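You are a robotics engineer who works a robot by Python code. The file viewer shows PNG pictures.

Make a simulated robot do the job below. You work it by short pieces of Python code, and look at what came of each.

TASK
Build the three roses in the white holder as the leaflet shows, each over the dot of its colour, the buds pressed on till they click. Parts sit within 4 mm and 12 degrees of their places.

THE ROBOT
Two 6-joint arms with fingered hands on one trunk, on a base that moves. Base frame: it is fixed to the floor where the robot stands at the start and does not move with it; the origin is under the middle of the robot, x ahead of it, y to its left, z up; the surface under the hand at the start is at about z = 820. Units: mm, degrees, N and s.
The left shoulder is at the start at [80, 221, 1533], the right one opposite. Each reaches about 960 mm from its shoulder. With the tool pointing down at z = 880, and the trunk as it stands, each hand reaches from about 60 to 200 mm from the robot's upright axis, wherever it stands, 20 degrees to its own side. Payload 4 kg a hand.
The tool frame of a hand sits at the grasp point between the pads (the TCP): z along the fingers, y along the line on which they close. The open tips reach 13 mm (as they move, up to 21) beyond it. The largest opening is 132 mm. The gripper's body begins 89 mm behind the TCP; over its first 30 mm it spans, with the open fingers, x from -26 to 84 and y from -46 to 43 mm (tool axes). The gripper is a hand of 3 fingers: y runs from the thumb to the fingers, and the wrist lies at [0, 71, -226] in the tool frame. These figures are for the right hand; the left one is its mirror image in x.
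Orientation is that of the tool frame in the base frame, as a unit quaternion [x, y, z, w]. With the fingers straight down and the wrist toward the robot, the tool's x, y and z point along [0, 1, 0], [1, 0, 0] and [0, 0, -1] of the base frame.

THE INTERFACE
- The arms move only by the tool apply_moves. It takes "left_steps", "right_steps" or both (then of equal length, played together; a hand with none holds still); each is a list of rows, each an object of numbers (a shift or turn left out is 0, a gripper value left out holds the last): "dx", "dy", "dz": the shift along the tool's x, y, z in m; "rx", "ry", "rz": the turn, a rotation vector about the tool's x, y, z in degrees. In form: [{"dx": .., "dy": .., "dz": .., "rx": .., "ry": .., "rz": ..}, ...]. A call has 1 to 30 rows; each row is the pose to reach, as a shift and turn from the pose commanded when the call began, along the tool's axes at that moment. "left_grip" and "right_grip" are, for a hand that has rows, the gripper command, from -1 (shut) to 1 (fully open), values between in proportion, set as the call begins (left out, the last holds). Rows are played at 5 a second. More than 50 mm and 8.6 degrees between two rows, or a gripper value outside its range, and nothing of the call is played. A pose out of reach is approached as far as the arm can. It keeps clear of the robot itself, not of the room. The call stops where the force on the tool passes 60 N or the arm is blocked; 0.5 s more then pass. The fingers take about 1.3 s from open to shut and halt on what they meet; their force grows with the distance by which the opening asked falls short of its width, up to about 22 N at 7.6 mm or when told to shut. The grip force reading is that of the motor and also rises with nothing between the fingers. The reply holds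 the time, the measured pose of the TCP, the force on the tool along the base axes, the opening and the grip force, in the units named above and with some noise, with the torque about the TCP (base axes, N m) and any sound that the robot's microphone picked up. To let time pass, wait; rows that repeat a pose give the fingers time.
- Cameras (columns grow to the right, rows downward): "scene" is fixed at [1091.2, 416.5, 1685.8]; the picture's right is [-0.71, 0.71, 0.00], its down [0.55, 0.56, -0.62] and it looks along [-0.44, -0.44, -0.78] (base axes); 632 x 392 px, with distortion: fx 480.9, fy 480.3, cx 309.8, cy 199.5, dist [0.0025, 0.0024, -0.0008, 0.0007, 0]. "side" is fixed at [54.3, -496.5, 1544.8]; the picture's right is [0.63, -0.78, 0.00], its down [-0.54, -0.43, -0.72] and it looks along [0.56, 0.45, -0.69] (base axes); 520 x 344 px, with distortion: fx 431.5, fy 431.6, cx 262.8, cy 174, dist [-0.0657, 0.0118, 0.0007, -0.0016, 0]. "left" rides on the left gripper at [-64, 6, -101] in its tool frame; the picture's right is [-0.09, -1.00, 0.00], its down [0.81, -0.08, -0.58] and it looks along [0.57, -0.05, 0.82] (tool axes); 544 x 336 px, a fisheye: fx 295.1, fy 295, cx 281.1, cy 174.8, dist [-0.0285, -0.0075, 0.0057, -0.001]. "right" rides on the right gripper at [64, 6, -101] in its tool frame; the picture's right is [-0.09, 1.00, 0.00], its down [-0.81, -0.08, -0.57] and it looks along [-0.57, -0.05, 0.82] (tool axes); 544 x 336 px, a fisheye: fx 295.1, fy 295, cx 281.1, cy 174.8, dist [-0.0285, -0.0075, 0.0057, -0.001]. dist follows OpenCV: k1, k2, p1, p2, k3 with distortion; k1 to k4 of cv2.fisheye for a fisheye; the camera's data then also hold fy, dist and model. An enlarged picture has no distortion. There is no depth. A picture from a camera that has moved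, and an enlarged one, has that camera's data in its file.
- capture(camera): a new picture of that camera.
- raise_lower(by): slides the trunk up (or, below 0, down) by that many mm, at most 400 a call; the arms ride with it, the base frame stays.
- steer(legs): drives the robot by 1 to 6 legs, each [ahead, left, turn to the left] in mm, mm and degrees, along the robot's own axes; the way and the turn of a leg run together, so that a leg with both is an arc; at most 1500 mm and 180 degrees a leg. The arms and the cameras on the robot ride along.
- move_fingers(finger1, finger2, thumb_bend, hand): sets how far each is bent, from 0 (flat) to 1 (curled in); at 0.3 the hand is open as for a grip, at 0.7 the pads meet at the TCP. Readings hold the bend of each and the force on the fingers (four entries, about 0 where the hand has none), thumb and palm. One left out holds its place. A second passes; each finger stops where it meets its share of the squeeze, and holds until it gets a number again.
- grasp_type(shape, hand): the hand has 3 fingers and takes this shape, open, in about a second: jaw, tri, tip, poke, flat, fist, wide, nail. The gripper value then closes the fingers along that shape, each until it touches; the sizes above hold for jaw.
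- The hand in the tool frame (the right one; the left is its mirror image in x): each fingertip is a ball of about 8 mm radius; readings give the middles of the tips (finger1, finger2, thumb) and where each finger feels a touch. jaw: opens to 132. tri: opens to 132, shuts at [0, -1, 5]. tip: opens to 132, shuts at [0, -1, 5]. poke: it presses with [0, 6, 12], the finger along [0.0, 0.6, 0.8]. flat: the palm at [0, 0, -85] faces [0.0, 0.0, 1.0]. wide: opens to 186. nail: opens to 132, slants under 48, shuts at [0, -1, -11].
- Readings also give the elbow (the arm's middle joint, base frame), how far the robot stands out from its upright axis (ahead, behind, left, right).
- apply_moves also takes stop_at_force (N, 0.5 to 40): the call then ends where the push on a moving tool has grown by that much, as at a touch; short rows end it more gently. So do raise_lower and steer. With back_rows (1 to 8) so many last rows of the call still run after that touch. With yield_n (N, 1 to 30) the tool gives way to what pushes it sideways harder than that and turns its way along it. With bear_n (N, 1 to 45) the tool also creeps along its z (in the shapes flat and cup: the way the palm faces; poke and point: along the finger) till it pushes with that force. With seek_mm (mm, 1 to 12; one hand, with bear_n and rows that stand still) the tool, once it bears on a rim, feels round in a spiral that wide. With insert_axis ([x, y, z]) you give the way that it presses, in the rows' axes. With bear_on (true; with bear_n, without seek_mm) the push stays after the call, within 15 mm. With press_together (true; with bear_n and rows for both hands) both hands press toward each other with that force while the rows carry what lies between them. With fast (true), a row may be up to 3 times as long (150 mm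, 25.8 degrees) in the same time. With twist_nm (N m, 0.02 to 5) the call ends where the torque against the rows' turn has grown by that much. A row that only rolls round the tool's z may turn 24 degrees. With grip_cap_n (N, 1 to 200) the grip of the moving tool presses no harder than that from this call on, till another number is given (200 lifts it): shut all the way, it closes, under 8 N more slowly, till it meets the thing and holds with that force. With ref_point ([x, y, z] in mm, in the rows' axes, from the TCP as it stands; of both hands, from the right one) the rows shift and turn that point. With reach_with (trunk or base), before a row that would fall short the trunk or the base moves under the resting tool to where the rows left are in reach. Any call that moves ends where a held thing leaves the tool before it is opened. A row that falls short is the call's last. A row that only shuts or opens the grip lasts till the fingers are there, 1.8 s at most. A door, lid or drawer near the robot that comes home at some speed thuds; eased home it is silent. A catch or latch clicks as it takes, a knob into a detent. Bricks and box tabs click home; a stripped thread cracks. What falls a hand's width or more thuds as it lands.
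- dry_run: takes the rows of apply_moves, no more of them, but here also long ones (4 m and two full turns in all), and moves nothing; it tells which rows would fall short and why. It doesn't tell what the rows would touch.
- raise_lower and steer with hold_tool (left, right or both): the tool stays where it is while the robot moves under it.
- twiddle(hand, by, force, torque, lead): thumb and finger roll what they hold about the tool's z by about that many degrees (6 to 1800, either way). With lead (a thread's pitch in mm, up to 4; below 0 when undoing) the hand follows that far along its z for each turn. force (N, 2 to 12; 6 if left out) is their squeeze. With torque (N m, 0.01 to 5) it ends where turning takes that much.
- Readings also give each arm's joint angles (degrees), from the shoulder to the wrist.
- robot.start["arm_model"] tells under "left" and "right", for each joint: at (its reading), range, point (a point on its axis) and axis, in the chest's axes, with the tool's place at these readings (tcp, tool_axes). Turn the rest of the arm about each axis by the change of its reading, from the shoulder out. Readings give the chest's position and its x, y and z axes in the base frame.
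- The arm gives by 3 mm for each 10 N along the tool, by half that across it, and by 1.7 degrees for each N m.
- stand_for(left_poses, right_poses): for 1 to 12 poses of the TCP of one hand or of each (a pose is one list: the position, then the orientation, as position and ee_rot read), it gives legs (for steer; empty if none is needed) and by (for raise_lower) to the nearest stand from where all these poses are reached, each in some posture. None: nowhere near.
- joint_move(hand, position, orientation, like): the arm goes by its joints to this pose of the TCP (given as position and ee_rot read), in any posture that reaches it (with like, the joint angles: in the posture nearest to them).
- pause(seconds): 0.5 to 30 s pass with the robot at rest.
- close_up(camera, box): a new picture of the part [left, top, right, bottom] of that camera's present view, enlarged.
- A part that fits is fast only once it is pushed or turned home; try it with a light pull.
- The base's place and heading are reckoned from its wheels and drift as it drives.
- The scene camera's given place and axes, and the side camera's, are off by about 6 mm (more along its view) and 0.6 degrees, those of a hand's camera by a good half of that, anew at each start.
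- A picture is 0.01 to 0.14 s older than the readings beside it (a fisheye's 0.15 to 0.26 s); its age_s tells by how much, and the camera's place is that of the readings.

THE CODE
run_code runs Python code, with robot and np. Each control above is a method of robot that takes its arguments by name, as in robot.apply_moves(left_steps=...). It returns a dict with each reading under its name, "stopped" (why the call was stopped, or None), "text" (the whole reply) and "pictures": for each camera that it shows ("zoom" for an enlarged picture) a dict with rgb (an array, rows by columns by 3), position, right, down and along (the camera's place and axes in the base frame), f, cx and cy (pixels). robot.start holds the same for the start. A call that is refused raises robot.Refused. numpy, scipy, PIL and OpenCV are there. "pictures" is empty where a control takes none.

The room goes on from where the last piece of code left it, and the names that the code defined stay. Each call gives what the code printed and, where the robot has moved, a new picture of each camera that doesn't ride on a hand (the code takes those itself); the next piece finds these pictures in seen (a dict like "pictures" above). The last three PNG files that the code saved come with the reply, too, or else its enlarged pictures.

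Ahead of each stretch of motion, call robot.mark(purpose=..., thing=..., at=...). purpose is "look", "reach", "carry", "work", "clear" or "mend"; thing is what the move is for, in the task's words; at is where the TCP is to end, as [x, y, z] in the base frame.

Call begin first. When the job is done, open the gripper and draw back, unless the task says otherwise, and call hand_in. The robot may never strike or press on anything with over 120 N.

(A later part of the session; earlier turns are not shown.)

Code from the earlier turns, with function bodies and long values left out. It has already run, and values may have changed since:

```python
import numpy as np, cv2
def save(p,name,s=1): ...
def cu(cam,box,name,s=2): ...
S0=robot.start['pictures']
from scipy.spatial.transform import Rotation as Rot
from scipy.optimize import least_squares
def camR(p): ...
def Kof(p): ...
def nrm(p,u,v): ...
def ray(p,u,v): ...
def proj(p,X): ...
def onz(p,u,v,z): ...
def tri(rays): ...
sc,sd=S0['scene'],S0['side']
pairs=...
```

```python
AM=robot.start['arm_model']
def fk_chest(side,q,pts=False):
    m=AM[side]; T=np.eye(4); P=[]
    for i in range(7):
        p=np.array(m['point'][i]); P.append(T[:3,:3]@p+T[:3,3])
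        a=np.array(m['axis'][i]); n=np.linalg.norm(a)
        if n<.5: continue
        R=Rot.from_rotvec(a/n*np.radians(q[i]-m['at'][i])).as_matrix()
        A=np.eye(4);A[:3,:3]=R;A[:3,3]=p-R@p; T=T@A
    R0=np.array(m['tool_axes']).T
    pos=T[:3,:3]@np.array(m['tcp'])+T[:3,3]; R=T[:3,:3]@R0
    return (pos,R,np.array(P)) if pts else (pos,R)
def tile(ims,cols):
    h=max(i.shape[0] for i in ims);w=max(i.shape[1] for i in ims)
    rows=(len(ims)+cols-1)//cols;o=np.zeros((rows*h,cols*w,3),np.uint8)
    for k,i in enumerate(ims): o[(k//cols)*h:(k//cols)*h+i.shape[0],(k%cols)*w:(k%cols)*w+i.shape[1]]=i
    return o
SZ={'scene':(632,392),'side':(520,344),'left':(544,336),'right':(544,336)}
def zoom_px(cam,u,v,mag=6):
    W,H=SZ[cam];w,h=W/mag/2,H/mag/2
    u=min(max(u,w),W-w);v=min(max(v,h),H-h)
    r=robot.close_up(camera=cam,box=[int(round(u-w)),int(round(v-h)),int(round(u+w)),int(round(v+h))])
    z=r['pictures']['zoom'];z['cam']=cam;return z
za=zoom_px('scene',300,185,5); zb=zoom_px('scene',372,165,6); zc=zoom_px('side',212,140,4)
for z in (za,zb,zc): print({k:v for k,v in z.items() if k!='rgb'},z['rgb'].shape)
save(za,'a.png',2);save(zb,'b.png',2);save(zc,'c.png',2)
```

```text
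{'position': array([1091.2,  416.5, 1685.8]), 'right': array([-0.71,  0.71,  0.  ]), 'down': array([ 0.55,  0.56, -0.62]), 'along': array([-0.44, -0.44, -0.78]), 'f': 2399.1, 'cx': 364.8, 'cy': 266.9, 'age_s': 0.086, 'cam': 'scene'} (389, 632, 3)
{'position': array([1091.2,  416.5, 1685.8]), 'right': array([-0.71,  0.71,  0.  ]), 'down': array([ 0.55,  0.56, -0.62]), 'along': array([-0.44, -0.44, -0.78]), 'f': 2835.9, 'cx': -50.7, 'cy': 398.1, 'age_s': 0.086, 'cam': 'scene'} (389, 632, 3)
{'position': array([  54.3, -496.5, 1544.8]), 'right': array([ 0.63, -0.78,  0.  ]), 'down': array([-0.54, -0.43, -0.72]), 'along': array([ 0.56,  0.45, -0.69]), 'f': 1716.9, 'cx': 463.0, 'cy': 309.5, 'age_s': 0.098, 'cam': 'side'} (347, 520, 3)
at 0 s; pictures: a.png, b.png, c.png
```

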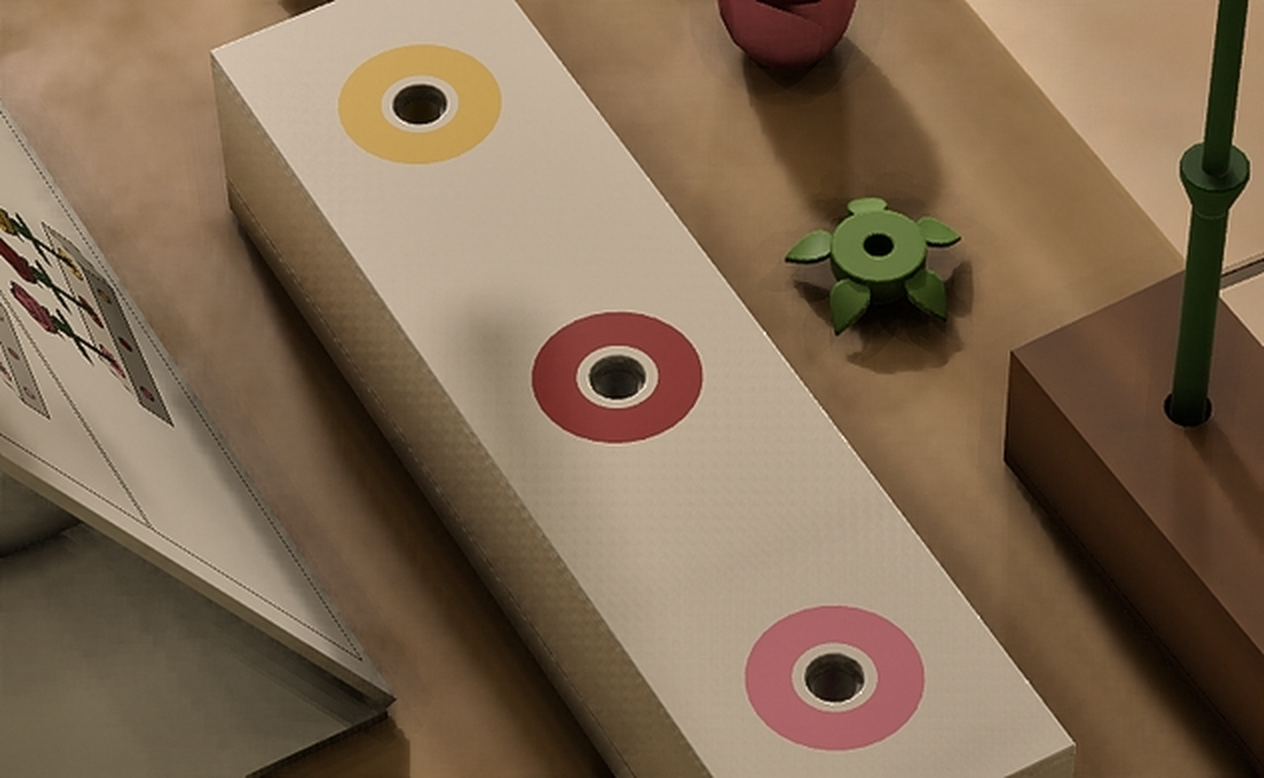

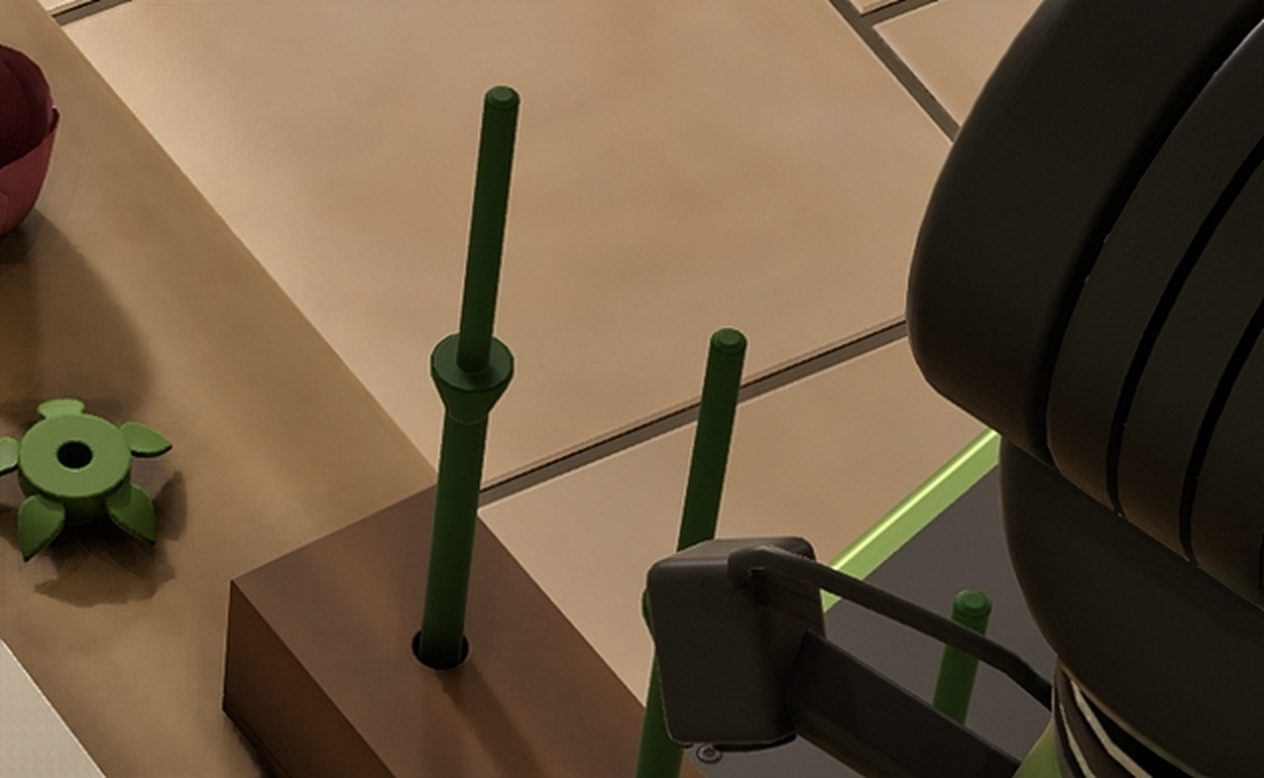

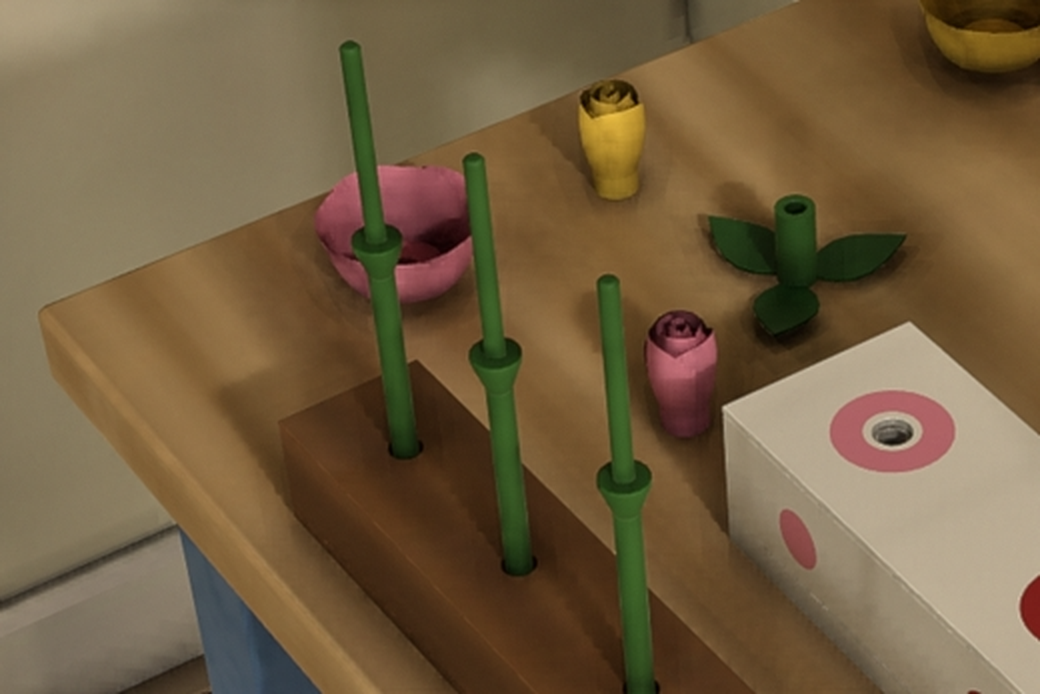

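```python
ST=robot.start
def pose(st,side): return np.array(st[side+'_position'],float),Rot.from_quat(st[side+'_ee_rot']).as_matrix()
def tips(st,side):
    p,R=pose(st,side); return p+np.array(st[side+'_fingertips'])@R.T
BASEPIC={'scene':sc,'side':sd}
def zoom_at(cam,X,mag=6,base=None):
    b=base if base is not None else BASEPIC[cam]
    u,v=proj(b,X); return zoom_px(cam,u,v,mag)
def draw(p,pts=(),circ=(),s=2,gamma=1.0,sph=()):
    im=cv2.resize(p['rgb'],None,fx=s,fy=s,interpolation=cv2.INTER_CUBIC)
    if gamma!=1: im=(255*(im/255.)**gamma).astype(np.uint8)
    im=np.ascontiguousarray(im)
    def px(X): return (np.atleast_2d(proj(p,X))+.5)*s-.5
    for X in pts:
        u,v=px(X)[0]
        if abs(u)<1e4 and abs(v)<1e4: cv2.drawMarker(im,(int(round(u)),int(round(v))),(0,255,255),cv2.MARKER_CROSS,9,1)
    for c in circ:
        q=px(circle3(*c,n=36))
        for u,v in q:
            if abs(u)<1e4 and abs(v)<1e4: cv2.circle(im,(int(round(u)),int(round(v))),1,(0,255,255),-1)
    for X,r in sph:
        q=px(circle3(X,r,X-p['position'],n=36))
        for u,v in q:
            if abs(u)<1e4 and abs(v)<1e4: cv2.circle(im,(int(round(u)),int(round(v))),1,(255,0,255),-1)
    return im
def basis(nv):
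    nv=np.array(nv,float);nv/=np.linalg.norm(nv)
    a=np.array([1.,0,0]) if abs(nv[0])<.9 else np.array([0,1.,0])
    a=a-nv*(a@nv);a/=np.linalg.norm(a);return a,np.cross(nv,a),nv
def circle3(C,r,nv=(0,0,1),n=72):
    a,b,_=basis(nv);t=np.linspace(0,2*np.pi,n,endpoint=False)
    return np.array(C)+r*(np.outer(np.cos(t),a)+np.outer(np.sin(t),b))
tl,tr=tips(ST,'left'),tips(ST,'right')
ims=[]
Z={}
for nm,cam,X in [('a','scene',tl[:2].mean(0)),('b','scene',tl[2]),('c','scene',tr[:2].mean(0)),('d','scene',tr[2]),('e','side',tl[2]),('f','side',tr[2])]:
    z=zoom_at(cam,X);Z[nm]=z;ims.append(draw(z,sph=[(t,8) for t in np.r_[tl,tr]],s=1,gamma=.7))
save(tile(ims,2),'a.png')
h=robot.close_up(camera='right',box=[400,70,520,190])['pictures']['zoom']
h2=robot.close_up(camera='right',box=[70,120,190,240])['pictures']['zoom']
save(tile([draw(x,sph=[(t,8) for t in tr],s=1,gamma=.7) for x in (h,h2)],2),'b.png')
print({k:v for k,v in h.items() if k!='rgb'})
```

```text
{'position': array([ 660.5, -207.1, 1085.7]), 'right': array([ 1.  , -0.09, -0.  ]), 'down': array([-0.07, -0.81,  0.58]), 'along': array([-0.05, -0.57, -0.82]), 'f': 732.3, 'cx': -314.3, 'cy': 434.6, 'age_s': 0.233}
at 0 s; pictures: a.png, b.png
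```

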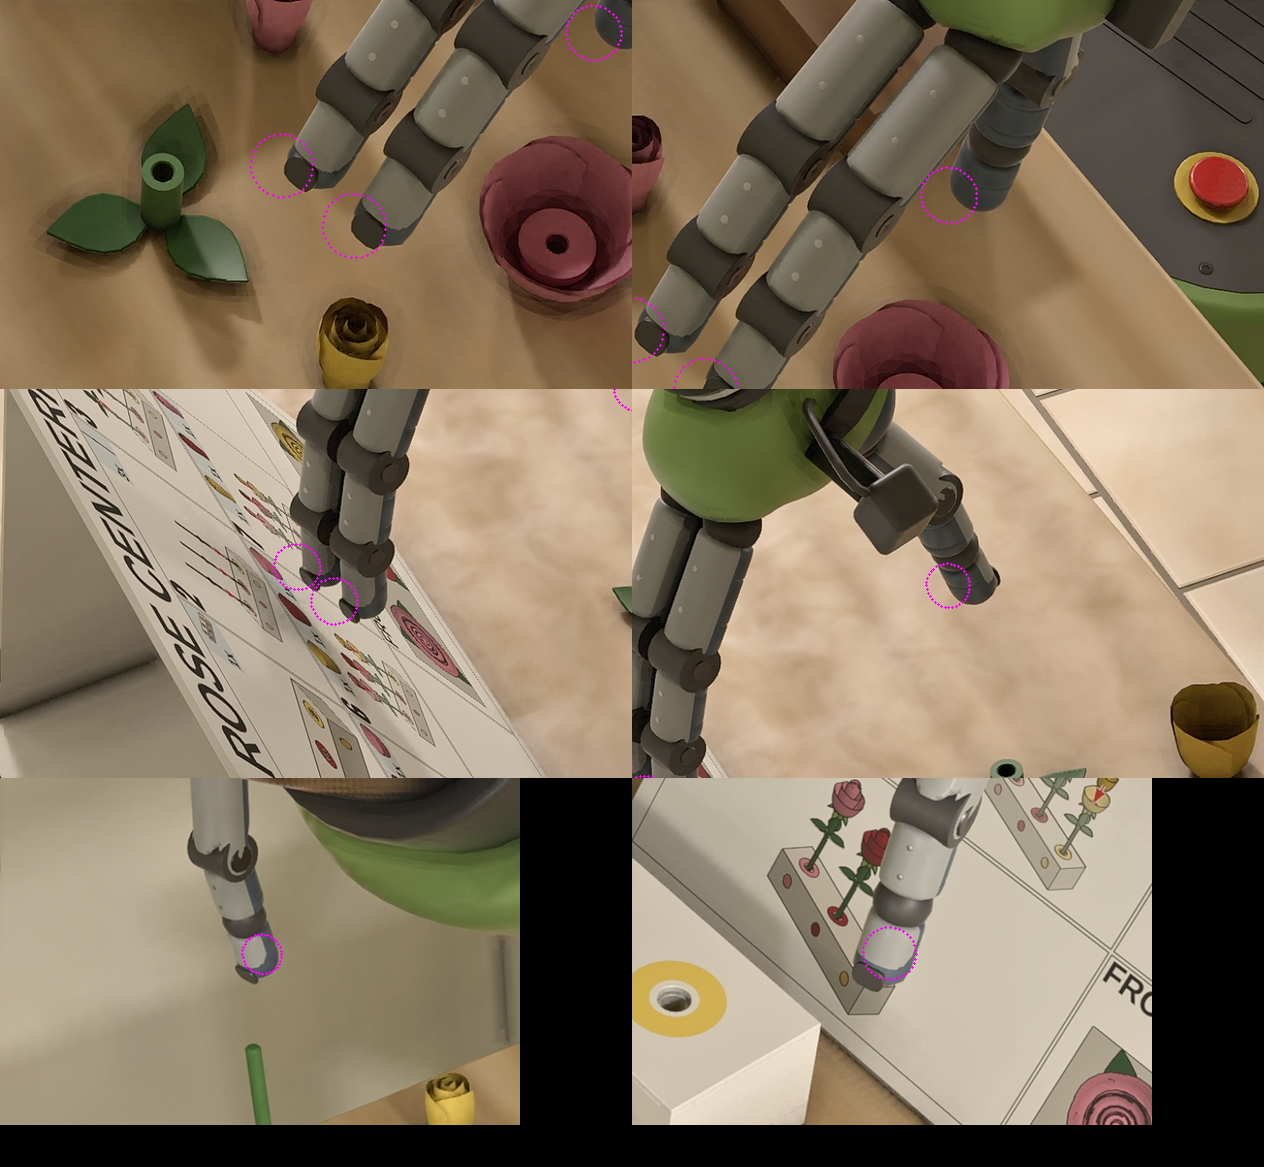

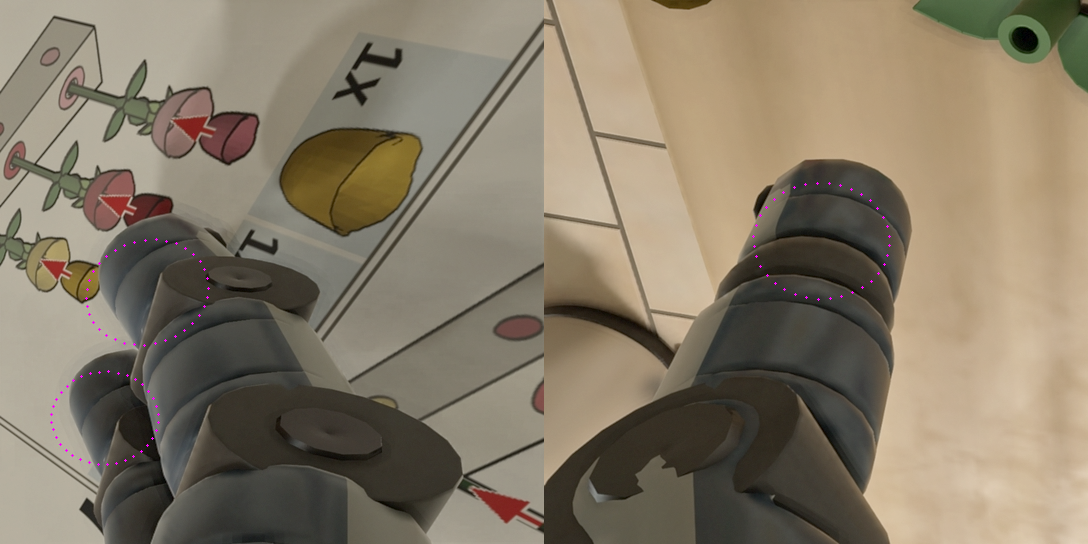

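```python
from scipy.ndimage import map_coordinates, gaussian_filter
def samp(img,uv):
    return np.stack([map_coordinates(img[...,c],[uv[:,1],uv[:,0]],order=1,mode='nearest') for c in range(img.shape[2])],-1)
def fitc(p,C,r,w=2.0,nv=(0,0,1),sign=0,fixr=False,iters=3,arc=None,ws=None):
    """fit a circle in the plane through C; sign +1: brighter outside"""
    img=gaussian_filter(np.sqrt(p['rgb'].astype(float)+4),(0.8,0.8,0))
    a,b,nv=basis(nv);C=np.array(C,float);H,W=img.shape[:2]
    t=np.linspace(0,2*np.pi,72,endpoint=False)
    if arc is not None: t=np.radians(np.linspace(arc[0],arc[1],60))
    D=np.outer(np.cos(t),a)+np.outer(np.sin(t),b)
    for it,wi in enumerate(ws or [w,w*.6,max(.5,w*.3)]):
        rr=r+np.linspace(-wi,wi,41);P=C+D[:,None,:]*rr[None,:,None]
        uv=proj(p,P.reshape(-1,3));v=samp(img,uv).reshape(len(t),41,3)
        ok=((uv[:,0]>1)&(uv[:,0]<W-2)&(uv[:,1]>1)&(uv[:,1]<H-2)).reshape(len(t),41).all(1)
        g=np.gradient(v,axis=1)
        G=np.linalg.norm(g,axis=2) if sign==0 else np.maximum(sign*g.sum(2),0)
        k=G[:,1:-1].argmax(1)+1;i=np.arange(len(t));gm=G[i,k]
        den=G[i,k-1]-2*gm+G[i,k+1];off=np.clip(.5*(G[i,k-1]-G[i,k+1])/np.where(den<-1e-9,den,-1),-.5,.5)
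        re=rr[k]+off*(rr[1]-rr[0]);wt=np.minimum(gm/(np.median(gm)+1e-9),1.2)*ok
        x=re*np.cos(t);y=re*np.sin(t)
        f=lambda q:wt*(np.hypot(x-q[0],y-q[1])-(r if fixr else q[2]))
        s=least_squares(f,[0,0,r],loss='cauchy',f_scale=max(.12,wi*.1));C=C+a*s.x[0]+b*s.x[1]
        if not fixr: r=s.x[2]
    return C,r,float(np.median(np.abs(f(s.x))))
def findc(p,C,r,rng=8,nv=(0,0,1),sign=0,step=.5):
    img=gaussian_filter(np.sqrt(p['rgb'].astype(float)+4),(1,1,0));a,b,nv=basis(nv)
    g=np.arange(-rng,rng+.01,step);n=len(g);m=int(np.ceil((r+1.5)/step));gg=np.arange(-(n//2+m),n//2+m+1)*step
    U,V=np.meshgrid(gg,gg);P=np.array(C)+U[...,None]*a+V[...,None]*b
    im=samp(img,proj(p,P.reshape(-1,3))).reshape(len(gg),len(gg),3)
    gx=np.gradient(im,axis=1);gy=np.gradient(im,axis=0)
    sc_=np.zeros((len(gg)-2*m,)*2);N=sc_.shape[0]
    for t in np.linspace(0,2*np.pi,48,endpoint=False):
        dx,dy=int(round(r*np.cos(t)/step)),int(round(r*np.sin(t)/step))
        d=(gx*np.cos(t)+gy*np.sin(t))[m+dy:m+dy+N,m+dx:m+dx+N]
        d=np.linalg.norm(d,axis=2) if sign==0 else np.maximum(sign*d.sum(2),0)
        sc_+=np.sqrt(d)
    j,i=np.unravel_index(sc_.argmax(),sc_.shape);return np.array(C)+a*gg[m+i]+b*gg[m+j]
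def crop(p,X,half,circ=(),pts=(),out=240,gamma=.7):
    u,v=proj(p,X);d=np.linalg.norm(np.array(X)-p['position']);hp=half*p['f']/((np.array(X)-p['position'])@camR(p)[:,2]);s=out/(2*hp)
    M=np.array([[s,0,out/2-s*u],[0,s,out/2-s*v]]);im=cv2.warpAffine(p['rgb'],M,(out,out),flags=cv2.INTER_CUBIC)
    im=np.ascontiguousarray((255*(im/255.)**gamma).astype(np.uint8))
    T=lambda Y:np.atleast_2d(proj(p,Y))*s+M[:,2]
    for c in circ:
        for q in T(circle3(*c,n=24)): cv2.circle(im,(int(round(q[0]*16)),int(round(q[1]*16))),12,(0,255,255),-1,cv2.LINE_AA,4)
    for Y in pts:
        q=T(Y)[0];cv2.drawMarker(im,(int(round(q[0])),int(round(q[1]))),(255,0,255),cv2.MARKER_CROSS,9,1)
    return im
def lab(im,t): cv2.putText(im,t,(3,14),cv2.FONT_HERSHEY_SIMPLEX,.45,(255,255,255),1,cv2.LINE_AA);return im
OBS=[]  # (name, pic-without-rgb, u, v, sigma_mm)
def meta(p): return {k:v for k,v in p.items() if k!='rgb'}
BASEPIC['left']=S0['left'];BASEPIC['right']=S0['right']
todo=[('hy','scene',279,156.5,877,18,0),('hr','scene',298.5,183.5,877,18,0),('hp','scene',320.5,214,877,18,0),
('hy','side',310,198,877,18,0),('hr','side',283,172,877,18,0),('hp','side',258.5,150.5,877,18,0),
('leafA','scene',265.5,127.5,857,3.5,1),('leafA','side',333.5,245,857,3.5,1),('leafA','right',174,111,857,3.5,1),
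('calA','scene',325,171,834,3.5,1),('calA','side',259.5,213,834,3.5,1),
('calB','scene',278,247,834,3.5,1),('calB','side',291,147.5,834,3.5,1),
('leafB','scene',330.7,282,857,3.5,1),('leafB','side',246,122.5,857,3.5,1),
('leafC','scene',252.5,302,857,3.5,1),('leafC','side',299,110,857,3.5,1),
('outP','scene',397.5,294.5,830,3.5,1),('outP','left',436.5,102,830,3.5,1),
('outY','scene',287,350,830,3.5,1),('outR','scene',135.5,197.5,830,3.5,1),('calC','scene',106,256,834,3.5,1)]
ims=[];TMP=[]
for nm,cam,u,v,z0,r0,sg in todo:
    z=zoom_px(cam,u,v,6 if cam in('scene','side') else 4);C=onz(BASEPIC[cam],u,v,z0)
    C=findc(z,C,r0,6,sign=sg);C,r,e=fitc(z,C,r0,1.5,sign=sg);TMP.append((nm,meta(z),*proj(z,C),.2))
    print(nm,cam,C,round(r,2),round(e,2));ims.append(lab(crop(z,C,max(14,r*1.3),circ=[(C,r)],out=200),nm+' '+cam))
save(tile(ims,6),'a.png')
```

```text
hy scene [ 601.47 -176.27  877.  ] 18.86 0.07
hr scene [626.51 -84.76 877.  ] 18.85 0.05
hp scene [651.74   6.79 877.  ] 18.88 0.07
hy side [ 606.8  -180.97  877.  ] 18.77 0.07
hr side [631.95 -89.61 877.  ] 18.73 0.07
hp side [657.35   1.68 877.  ] 18.83 0.06
leafA scene [ 546.49 -287.14  857.  ] 3.87 0.11
leafA side [ 548.88 -276.33  857.  ] 3.51 0.05
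leafA right [ 558.27 -291.57  857.  ] 3.73 0.1
calA scene [529.42 -97.01 834.  ] 3.53 0.09
calA side [ 535.65 -101.34  834.  ] 3.41 0.09
calB scene [752.46 -17.54 834.  ] 3.54 0.06
calB side [758.36 -22.63 834.  ] 3.4 0.11
leafB scene [744.65 125.28 857.  ] 3.88 0.09
leafB side [743.13 113.63 857.  ] 3.43 0.14
leafC scene [880.29  50.46 857.  ] 3.52 0.05
leafC side [878.31  38.07 857.  ] 3.34 0.14
outP scene [660.14 227.42 830.  ] 3.6 0.08
outP left [666.91 221.11 830.  ] 3.48 0.06
outY scene [890.3  155.26 830.  ] 3.61 0.08
outR scene [ 889.65 -348.04  830.  ] 4.01 0.08
calC scene [1019.24 -252.58  834.  ] 3.48 0.06
at 0 s; pictures: a.png
```

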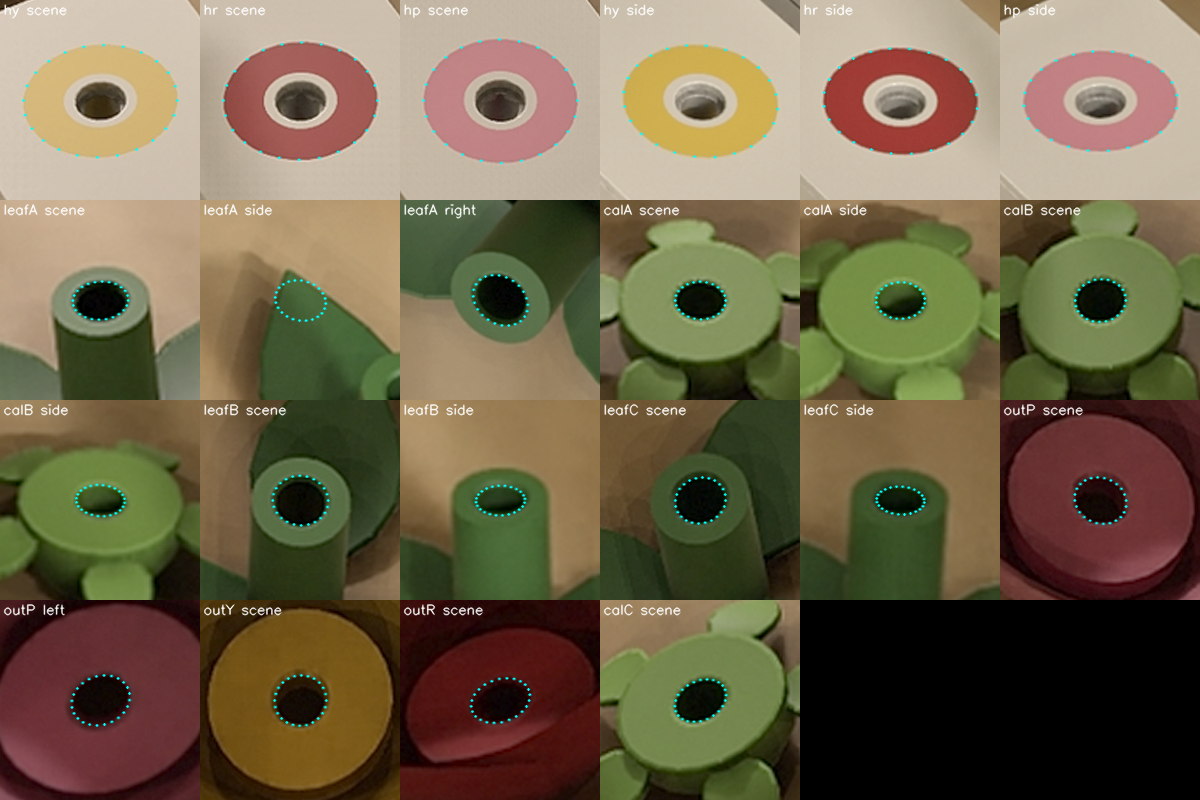

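```python
TMP=[t for t in TMP if not(t[0]=='leafA' and t[1]['cam']=='side')]
z=zoom_px('side',339,250);C=findc(z,onz(sd,339,249,857),3.5,6,sign=1);C,r,e=fitc(z,C,3.5,1.5,sign=1);TMP.append(('leafA',meta(z),*proj(z,C),.2));print(C,r,e)
ims=[lab(crop(z,C,14,circ=[(C,r)],out=200),'leafA')]
OBS=[dict(n=n,p=p,uv=np.array([u,v]),s=s,stand=0) for n,p,u,v,s in TMP]
def addobs(n,p,u,v,s=.3,stand=None): OBS.append(dict(n=n,p=meta(p),uv=np.array([u,v],float),s=s,stand=STAND if stand is None else stand))
STAND=0
def d2(x): return (x+.5)/2-.5
for n,(u,v) in dict(s1=(502,98),s2=(728.5,341),s3=(972,603)).items(): addobs(n,zb,d2(u),d2(v),.4);ims.append(crop(zb,onz(zb,d2(u),d2(v),1008),8,pts=[onz(zb,d2(u),d2(v),1008)],out=200))
for n,(u,v) in dict(s1=(609,281),s2=(473.5,159),s3=(350,46.5)).items(): addobs(n,zc,d2(u),d2(v),.4);ims.append(crop(zc,onz(zc,d2(u),d2(v),1008),8,pts=[onz(zc,d2(u),d2(v),1008)],out=200))
KNOWN={}
for n,k,X,(u,v) in [('tl0','a',tl[1],(320,158)),('tl1','a',tl[0],(388,215)),('tl2','b',tl[2],(347,183)),('tr0','c',tr[1],(320,174)),('tr1','c',tr[0],(363,209)),('tr2','d',tr[2],(339,192)),('tl2','e',tl[2],(257,180)),('tr2','f',tr[2],(257,184))]:
    print(n,proj(Z[k],X),(u,v))
save(tile(ims,7),'a.png')
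```

```text
[ 544.65 -297.06  857.  ] 3.483602804196453 0.08858403765001971
tl0 [353.93 225.46] (320, 158)
tl1 [281.47 165.35] (388, 215)
tl2 [316.57 194.93] (347, 183)
tr0 [296.86 177.79] (320, 174)
tr1 [334.13 211.96] (363, 209)
tr2 [315.79 196.2 ] (339, 192)
tl2 [261.74 175.96] (257, 180)
tr2 [257.1  175.01] (257, 184)
at 0 s; pictures: a.png
```

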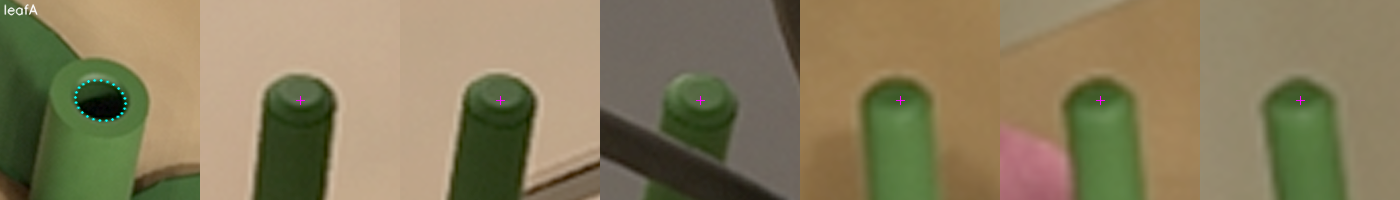

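```python
for n,k,X,(u,v) in [('tl0','a',tl[0],(320,158)),('tl1','a',tl[1],(388,215)),('tl2','b',tl[2],(347,183)),('tr0','c',tr[1],(320,174)),('tr1','c',tr[0],(363,209)),('tr2','d',tr[2],(339,192)),('tl2','e',tl[2],(257,180)),('tr2','f',tr[2],(257,184))]:
    if n=='tl0': X=tl[1]
    if n=='tl1': X=tl[0]
    KNOWN[n]=X;addobs(n,Z[k],u,v,1.2)
CAMS=['scene','side','left','right']
CAL={c:np.zeros(6) for c in CAMS}
STANDS={0:np.zeros(3)}   # world = Rz(th)*reading + (x,y)
REFSTAND=0
def standT(s):
    return Rot.from_euler('z',s[2],degrees=True).as_matrix(),np.array([s[0],s[1],0.])
def campose(p,cal,st):
    R=camR(p);o=np.array(p['position'],float)
    o=o+R@cal[3:];R=R@Rot.from_rotvec(np.radians(cal[:3])).as_matrix()
    if p['cam'] in('left','right'):
        Q,t=standT(st);o=Q@o+t;R=Q@R
    return o,R
def fix(p,stand=None):
    o,R=campose(p,CAL[p['cam']],STANDS[STAND if stand is None else stand]);q=dict(p);q['raw']=meta(p)
    q.update(position=o,right=R[:,0],down=R[:,1],along=R[:,2]);return q
PTS={}
LEVEL=[['hy','hr','hp'],['leafA','leafB','leafC'],['calA','calB','calC'],['outP','outY','outR'],['s1','s2','s3']]
EXTRA=[]
def bundle(verbose=True):
    names=sorted({o['n'] for o in OBS if o['n'] not in KNOWN})
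    for o in OBS:
        if 'nv' not in o: d=nrm(o['p'],*o['uv']);o['nv']=d/np.linalg.norm(d);o['R']=camR(o['p']);o['B']=np.array(basis(o['nv'])[:2])
    for n in names:
        if n not in PTS:
            rs=[ray(fix(o['p'],o['stand']),*o['uv']) for o in OBS if o['n']==n]
            PTS[n]=tri(rs)[0] if len(rs)>1 and np.linalg.norm(np.cross(rs[0][1],rs[-1][1]))>.1 else rs[0][0]+rs[0][1]*(835-rs[0][0][2])/rs[0][1][2]
    sk=[k for k in STANDS if k!=REFSTAND]
    x0=np.r_[np.concatenate([CAL[c] for c in CAMS]),np.array([STANDS[k] for k in sk]).ravel(),np.concatenate([PTS[n] for n in names])]
    def un(x):
        cal={c:x[6*i:6*i+6] for i,c in enumerate(CAMS)};j=24
        st={REFSTAND:np.zeros(3)};st.update({k:x[j+3*i:j+3*i+3] for i,k in enumerate(sk)});j+=3*len(sk)
        return cal,st,{n:x[j+3*i:j+3*i+3] for i,n in enumerate(names)}
    def f(x,det=False):
        cal,st,P=un(x);r=[];cr={c:Rot.from_rotvec(np.radians(cal[c][:3])).as_matrix() for c in CAMS};sT={k:standT(v) for k,v in st.items()}
        for o in OBS:
            c=o['p']['cam']
            if o['n'] in P: X=P[o['n']]
            else: Q,t=sT[o['stand']];X=Q@KNOWN[o['n']]+t
            if c in('left','right'): Q,t=sT[o['stand']];X=Q.T@(X-t)
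            v=cr[c].T@(o['R'].T@(X-o['p']['position'])-cal[c][3:])
            r.append(o['B']@v/o['s'])
        if det: return r
        for c in CAMS:
            k=1 if c in('scene','side') else .55
            r.append(cal[c][:3]/(.45*k));r.append(cal[c][3:]/(np.array([4,4,7])*k))
        for k in sk: r.append(st[k]/np.array([15,15,1.5]))
        for g in LEVEL:
            g=[n for n in g if n in P]
            for n in g[1:]: r.append([(P[n][2]-P[g[0]][2])/.15])
        for e in EXTRA: r.append(np.atleast_1d(e(P)))
        for n in names: r.append((P[n]-PTS[n])/300)
        return np.concatenate(r)
    s=least_squares(f,x0,loss='soft_l1',f_scale=2,max_nfev=40);cal,st,P=un(s.x);CAL.update(cal);STANDS.update(st);PTS.update(P)
    cov=np.linalg.pinv(s.jac.T@s.jac);sg=un(np.sqrt(np.diag(cov)))
    if verbose:
        for c in CAMS: print(c,CAL[c],'+-',sg[0][c])
        for k in sk: print('stand',k,STANDS[k],sg[1][k])
        if verbose>1:
            for n in names: print(n,PTS[n],'+-',sg[2][n])
        for o,r in zip(OBS,f(s.x,True)):
            if np.linalg.norm(r)>2.2: print('  resid',o['n'],o['p']['cam'],r*o['s'])
        print('cost',round(s.cost,1),len(OBS))
bundle(2)
```

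```text
scene [-0.21 -0.12  0.22 -6.96 -1.06 -1.81] +- [0.13 0.14 0.12 2.51 2.3  2.51]
side [-0.06  0.04 -0.07  0.66 -3.44  1.74] +- [0.12 0.12 0.11 2.07 2.03 2.5 ]
left [ 0.02 -0.01 -0.02 -0.21 -0.4   0.05] +- [0.23 0.24 0.24 2.03 1.51 3.85]
right [-0.07 -0.12 -0.05 -2.16  1.42 -1.4 ] +- [0.23 0.24 0.25 1.66 1.37 3.38]
calA [ 539.05 -100.36  834.26] +- [0.75 0.71 1.02]
calB [761.55 -21.81 834.31] +- [0.74 0.73 1.02]
calC [1027.79 -258.56  834.26] +- [1.15 1.57 1.03]
hp [660.77   2.79 877.11] +- [0.68 0.68 0.9 ]
hr [635.49 -88.54 877.13] +- [0.66 0.66 0.89]
hy [ 610.43 -179.89  877.13] +- [0.7  0.72 0.89]
leafA [ 552.18 -294.65  851.93] +- [0.87 0.88 1.02]
leafB [751.57 119.14 851.92] +- [0.85 0.8  1.01]
leafC [887.86  43.2  851.93] +- [0.96 0.88 1.03]
outP [666.95 222.08 824.41] +- [2.53 1.31 5.33]
outR [ 896.63 -358.58  824.41] +- [1.44 4.96 5.33]
outY [898.14 148.7  824.41] +- [1.39 1.73 5.33]
s1 [ 543.44   -1.09 1007.12] +- [0.81 0.82 0.78]
s2 [ 559.32   61.89 1007.12] +- [0.84 0.86 0.79]
s3 [ 575.38  124.74 1007.13] +- [0.89 0.92 0.79]
  resid tl0 scene [17.12 14.67]
  resid tl1 scene [-18.37 -14.91]
cost 99.0 36
at 0 s; pictures: none, as the robot has not moved
```

```python
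KNOWN['tl0']=tl[0];KNOWN['tl1']=tl[1];bundle(2)
sc['cam']='scene';sd['cam']='side';S0['left']['cam']='left';S0['right']['cam']='right'
def zat(cam,X,mag=6):
    return fix(zoom_at(cam,X,mag,fix(BASEPIC[cam]) if cam in('scene','side') else HP[cam]))
fsc,fsd=fix(sc),fix(sd)
def vert(p,u,v,xy):
    o,d=ray(p,u,v);t=((np.array(xy)-o[:2])@d[:2])/(d[:2]@d[:2]);return o+d*t
b=onz(fsc,186.5,222.5,822);print('support foot',b,'top',vert(fsc,190,165,b[:2]))
b=onz(fsc,149.5,152,822);print('support foot2',b,'top',vert(fsc,151,98,b[:2]))
for k,a in dict(c1=(459,296),c2=(19,76),lf1=(275.5,217),lf2=(196,253),lf3=(135,133)).items(): print(k,onz(fsc,*a,820))
print('lower right',onz(fsd,443,294,820))
ims=[]
for n,X in dict(inY=(463,-258,835),inP=(497,-171,835),budP=(668,100,838),budY=(750,205,838),budR=(840,-42,838),inR=(893,-82,835),outP=PTS['outP']+[0,0,12],calA=PTS['calA'],leafA=PTS['leafA']-[0,0,20]).items():
    for cam in('scene','side'):
        z=zat(cam,X);ims.append(lab(crop(z,X,40 if n[:3] in('out','lea') else 30,pts=[X],out=300),n+cam))
save(tile(ims[:12],4),'a.png');save(tile(ims[12:],4),'b.png')
```

```text
scene [-0.23 -0.08  0.23 -7.76 -1.34 -2.19] +- [0.13 0.12 0.11 2.11 2.13 2.26]
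side [-0.06  0.07 -0.05  0.29 -3.49  1.61] +- [0.12 0.11 0.1  1.99 2.01 2.37]
left [ 0.02 -0.01 -0.02 -0.25 -0.47  0.05] +- [0.23 0.24 0.24 2.03 1.49 3.85]
right [-0.07 -0.12 -0.05 -2.18  1.44 -1.42] +- [0.23 0.24 0.25 1.66 1.37 3.39]
calA [ 539.06 -100.37  834.22] +- [0.74 0.68 0.97]
calB [761.66 -21.93 834.26] +- [0.64 0.65 0.97]
calC [1027.87 -258.81  834.22] +- [1.03 1.52 0.99]
hp [660.85   2.72 877.08] +- [0.6  0.58 0.86]
hr [635.53 -88.61 877.1 ] +- [0.63 0.62 0.85]
hy [ 610.43 -179.94  877.1 ] +- [0.7  0.71 0.85]
leafA [ 552.12 -294.68  851.88] +- [0.86 0.87 0.98]
leafB [751.73 119.05 851.87] +- [0.67 0.63 0.98]
leafC [888.04  43.03 851.87] +- [0.76 0.75 1.  ]
outP [667.01 222.05 824.18] +- [2.51 1.24 5.18]
outR [ 896.59 -358.9   824.18] +- [1.43 4.82 5.18]
outY [898.35 148.5  824.18] +- [1.32 1.66 5.18]
s1 [ 543.48   -1.14 1007.17] +- [0.77 0.73 0.76]
s2 [ 559.38   61.84 1007.16] +- [0.77 0.72 0.77]
s3 [ 575.47  124.68 1007.18] +- [0.79 0.74 0.77]
cost 5.8 36
support foot [ 856.57 -217.91  822.  ] top [ 817.8  -200.21  994.25]
support foot2 [ 793.45 -458.91  822.  ] top [ 751.64 -442.    978.5 ]
c1 [581.85 309.6  820.  ]
c2 [ 888.17 -984.25  820.  ]
lf1 [706.88 -90.65 820.  ]
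lf2 [ 888.95 -140.47  820.  ]
lf3 [ 781.14 -544.97  820.  ]
lower right [ 608.   -496.05  820.  ]
at 0 s; pictures: a.png, b.png
```

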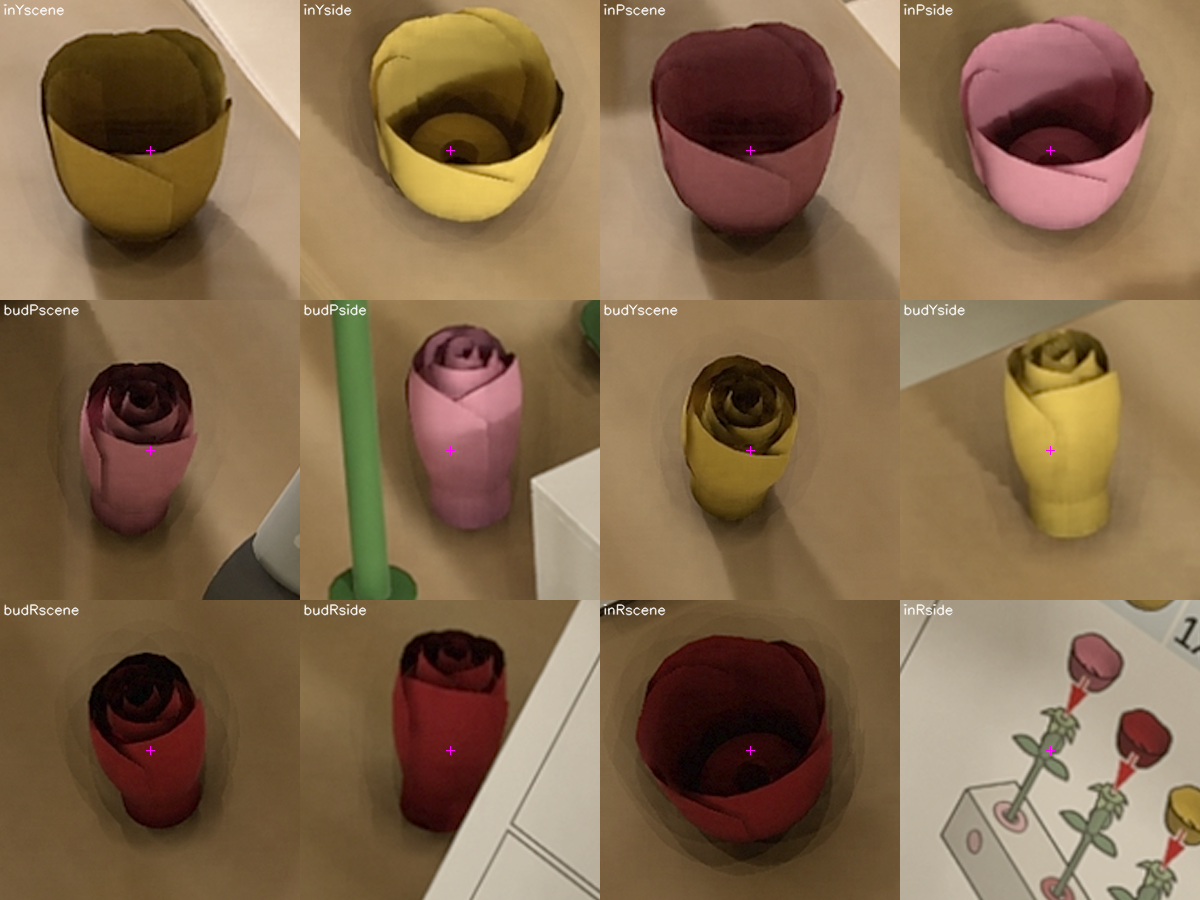

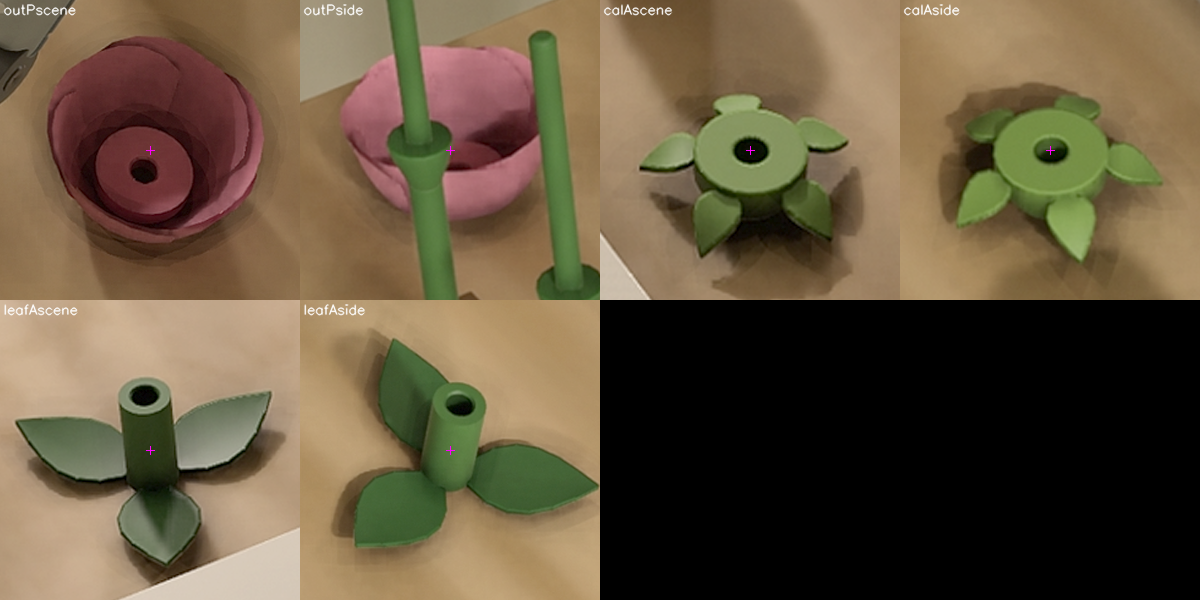

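```python
ROW=(PTS['hp']-PTS['hy']);ROW[2]=0;ROW/=np.linalg.norm(ROW);NRM=np.array([ROW[1],-ROW[0],0]);print(ROW,NRM,np.degrees(np.arctan2(NRM[1],NRM[0])))
def onplane(p,u,v,P,n):
    o,d=ray(p,u,v);return o+d*((np.array(P)-o)@n)/(d@n)
lf1=onz(fsc,275.5,217,822);lfR=onz(fsd,443,294,822);er=(lf1-lfR)/np.linalg.norm(lf1-lfR)
print('leaflet top',onplane(fsc,189.5,162.5,lf1,er),onplane(fsc,119,38.5,lfR,er))
JI=[0,1,3,4,5,6]
def Rdown(yaw,tilt=None):
    c,s=np.cos(np.radians(yaw)),np.sin(np.radians(yaw));y=np.array([c,s,0]);z=np.array([0,0,-1.]);return np.array([np.cross(y,z),y,z]).T
_AX={s:[(np.array(AM[s]['point'][i]),np.array(AM[s]['axis'][i])/max(1e-9,np.linalg.norm(AM[s]['axis'][i]))) for i in range(7)] for s in AM}
def rodr(a,t):
    K=np.array([[0,-a[2],a[1]],[a[2],0,-a[0]],[-a[1],a[0],0]]);return np.eye(3)+np.sin(t)*K+(1-np.cos(t))*K@K
def fkj(side,q):
    R=np.eye(3);t=np.zeros(3);ps=[];ax=[];m=AM[side]
    for i in JI:
        p,a=_AX[side][i];ps.append(R@p+t);ax.append(R@a);Ri=rodr(a,np.radians(q[i]-m['at'][i]));t=t+R@(p-Ri@p);R=R@Ri
    pos=R@np.array(m['tcp'])+t;Rt=R@np.array(m['tool_axes']).T;ps=np.array(ps);ax=np.array(ax)
    return pos,Rt,np.vstack([np.cross(ax,pos-ps).T,ax.T*200]),ps
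def ik(side,P,R,q0,chest,n=40):
    q=np.array(q0,float);lo,hi=np.array(AM[side]['range']).T;Pc=np.array(P)-chest
    for _ in range(n):
        p,Rt,J,_p=fkj(side,q);e=np.r_[Pc-p,200*cv2.Rodrigues(R@Rt.T)[0].ravel()]
        if np.linalg.norm(e)<.3: break
        dq=np.degrees(J.T@np.linalg.solve(J@J.T+25*np.eye(6),e));m=np.abs(dq).max()
        q[JI]+=dq*min(1,20/m);q=np.clip(q,lo,hi)
    return q,np.linalg.norm(e)
def yawrange(side,P,chest):
    out=[]
    qs=[0,40,0,60,0,-100,0]
    res={}
    for sg in(1,-1):
        q=np.array(qs,float)
        for yaw in range(0,sg*181,sg*15):
            q,e=ik(side,P,Rdown(yaw),q,chest,25);res[yaw]=e<1
    return ''.join(('|' if y==0 else '')+('#' if res[y] else '.') for y in range(-180,181,15))
T={'right':dict(leafA=(552,-295,845),calA=(539,-100,838),calC=(1028,-259,838),outR=(897,-357,850),inY=(463,-256,855),inP=(497,-170,855),hy=(610,-180,1060),hr=(635,-89,1060),hp=(661,3,1060),hy0=(610,-180,940),s1=(543,-1,940)),
'left':dict(s1=(543,-1,940),s1u=(543,-1,1060),s3=(575,125,940),leafB=(752,119,845),leafC=(888,43,845),calB=(762,-22,838),outP=(667,222,850),outY=(898,148,850),inR=(893,-82,855),budP=(670,100,858),budR=(840,-42,858),hy=(610,-180,1060),hr=(635,-89,1060),hp=(661,3,1060))}
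import time;t0=time.time()
stands=[(0,1300),(100,1300),(200,1300),(200,1200),(260,1250)]
print(stands)
for side in T:
    for n,P in T[side].items():
        print(side[0],n.ljust(6),'  '.join(yawrange(side,P,np.array([6+dx,0,cz])) for dx,cz in stands))
print(time.time()-t0)
```

```text
[0.27 0.96 0.  ] [ 0.96 -0.27  0.  ] -15.432963755595559
leaflet top [ 851.56 -125.32 1085.24] [ 741.76 -529.75 1085.11]
[(0, 1300), (100, 1300), (200, 1300), (200, 1200), (260, 1250)]
r leafA  ######......|......#####..  #####.......|......#####..  #####.......|......#####..  ............|.............  ............|.............
r calA   ..######....|.......######  ..#####.....|........#####  ...#####....|.........####  .....#......|.............  ......#.....|.............
r calC   ............|.............  ............|.............  .#..........|...........#.  ............|.........###.  .######.....|......######.
r outR   ............|.............  ###.........|........#...#  ............|..#.........#  ######......|.....######..  ######......|.....######..
r inY    .#####......|.......#####.  #####.......|.......#####.  ....#.......|.............  ............|.............  ............|.............
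r inP    .######.....|.......#####.  ..####......|........#####  ....##......|........###..  ............|.............  ............|.............
r hy     ..##........|.........###.  ............|.............  ............|.............  ............|.............  ............|.............
r hr     ..####......|.........####  ............|............#  ............|.............  ............|.............  ............|.............
r hp     ...####.....|.........####  ...###......|...........##  ............|.............  ............|.............  ............|.............
r hy0    .#####......|.......#####.  .####.......|........####.  ..###.......|.........###.  ............|.............  ............|.............
r s1     ...####.....|.........####  ...####.....|..........###  ....###.....|...........##  ............|.............  ............|.............
l s1     ####........|......####...  ###.........|......####...  ##..........|......###....  ............|.............  ............|.............
l s1u    ##..........|........##...  ............|.............  ............|.............  ............|.............  ............|.............
l s3     #####.......|.......####..  ####........|.......####..  ............|........##...  ............|.............  ............|.............
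l leafB  ............|......######.  #######.....|.....######..  ######......|......#####..  ####........|.......####..  #####.......|.......####..
l leafC  ............|.............  ###.........|........###..  ########....|..#.........#  ######......|.....######..  ######......|.....######..
l calB   ###.........|........###..  ............|...........##  #####.......|....######...  ####........|.....#####...  ####........|.....#####...
l outP   .#######....|.....#######.  .######.....|......######.  .#####......|.......#####.  .###........|.........###.  .####.......|........####.
l outY   ............|.............  ............|........####.  .#######....|....########.  .#####......|......#####..  .#####......|......#####..
l inR    ............|.............  ............|.............  ............|.....#####...  ######......|...#######...  ............|...#######...
l budP   #######.....|....#######..  ######......|.....######..  #####.......|......#####..  ###.........|........###..  ####........|.......####..
l budR   ............|.............  ...#........|......#####..  #######.....|...#######...  #####.......|.....#####...  #####.......|.....#####...
l hy     ............|...........##  ##..........|.....####....  ............|......##.....  ............|.............  ............|.............
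l hr     ####........|.....#####...  ##..........|......###....  ............|.............  ............|.............  ............|.............
l hp     ####........|......####...  ##..........|........##...  ............|.............  ............|.............  ............|.............
39.167054891586304
at 0 s; pictures: none, as the robot has not moved
```

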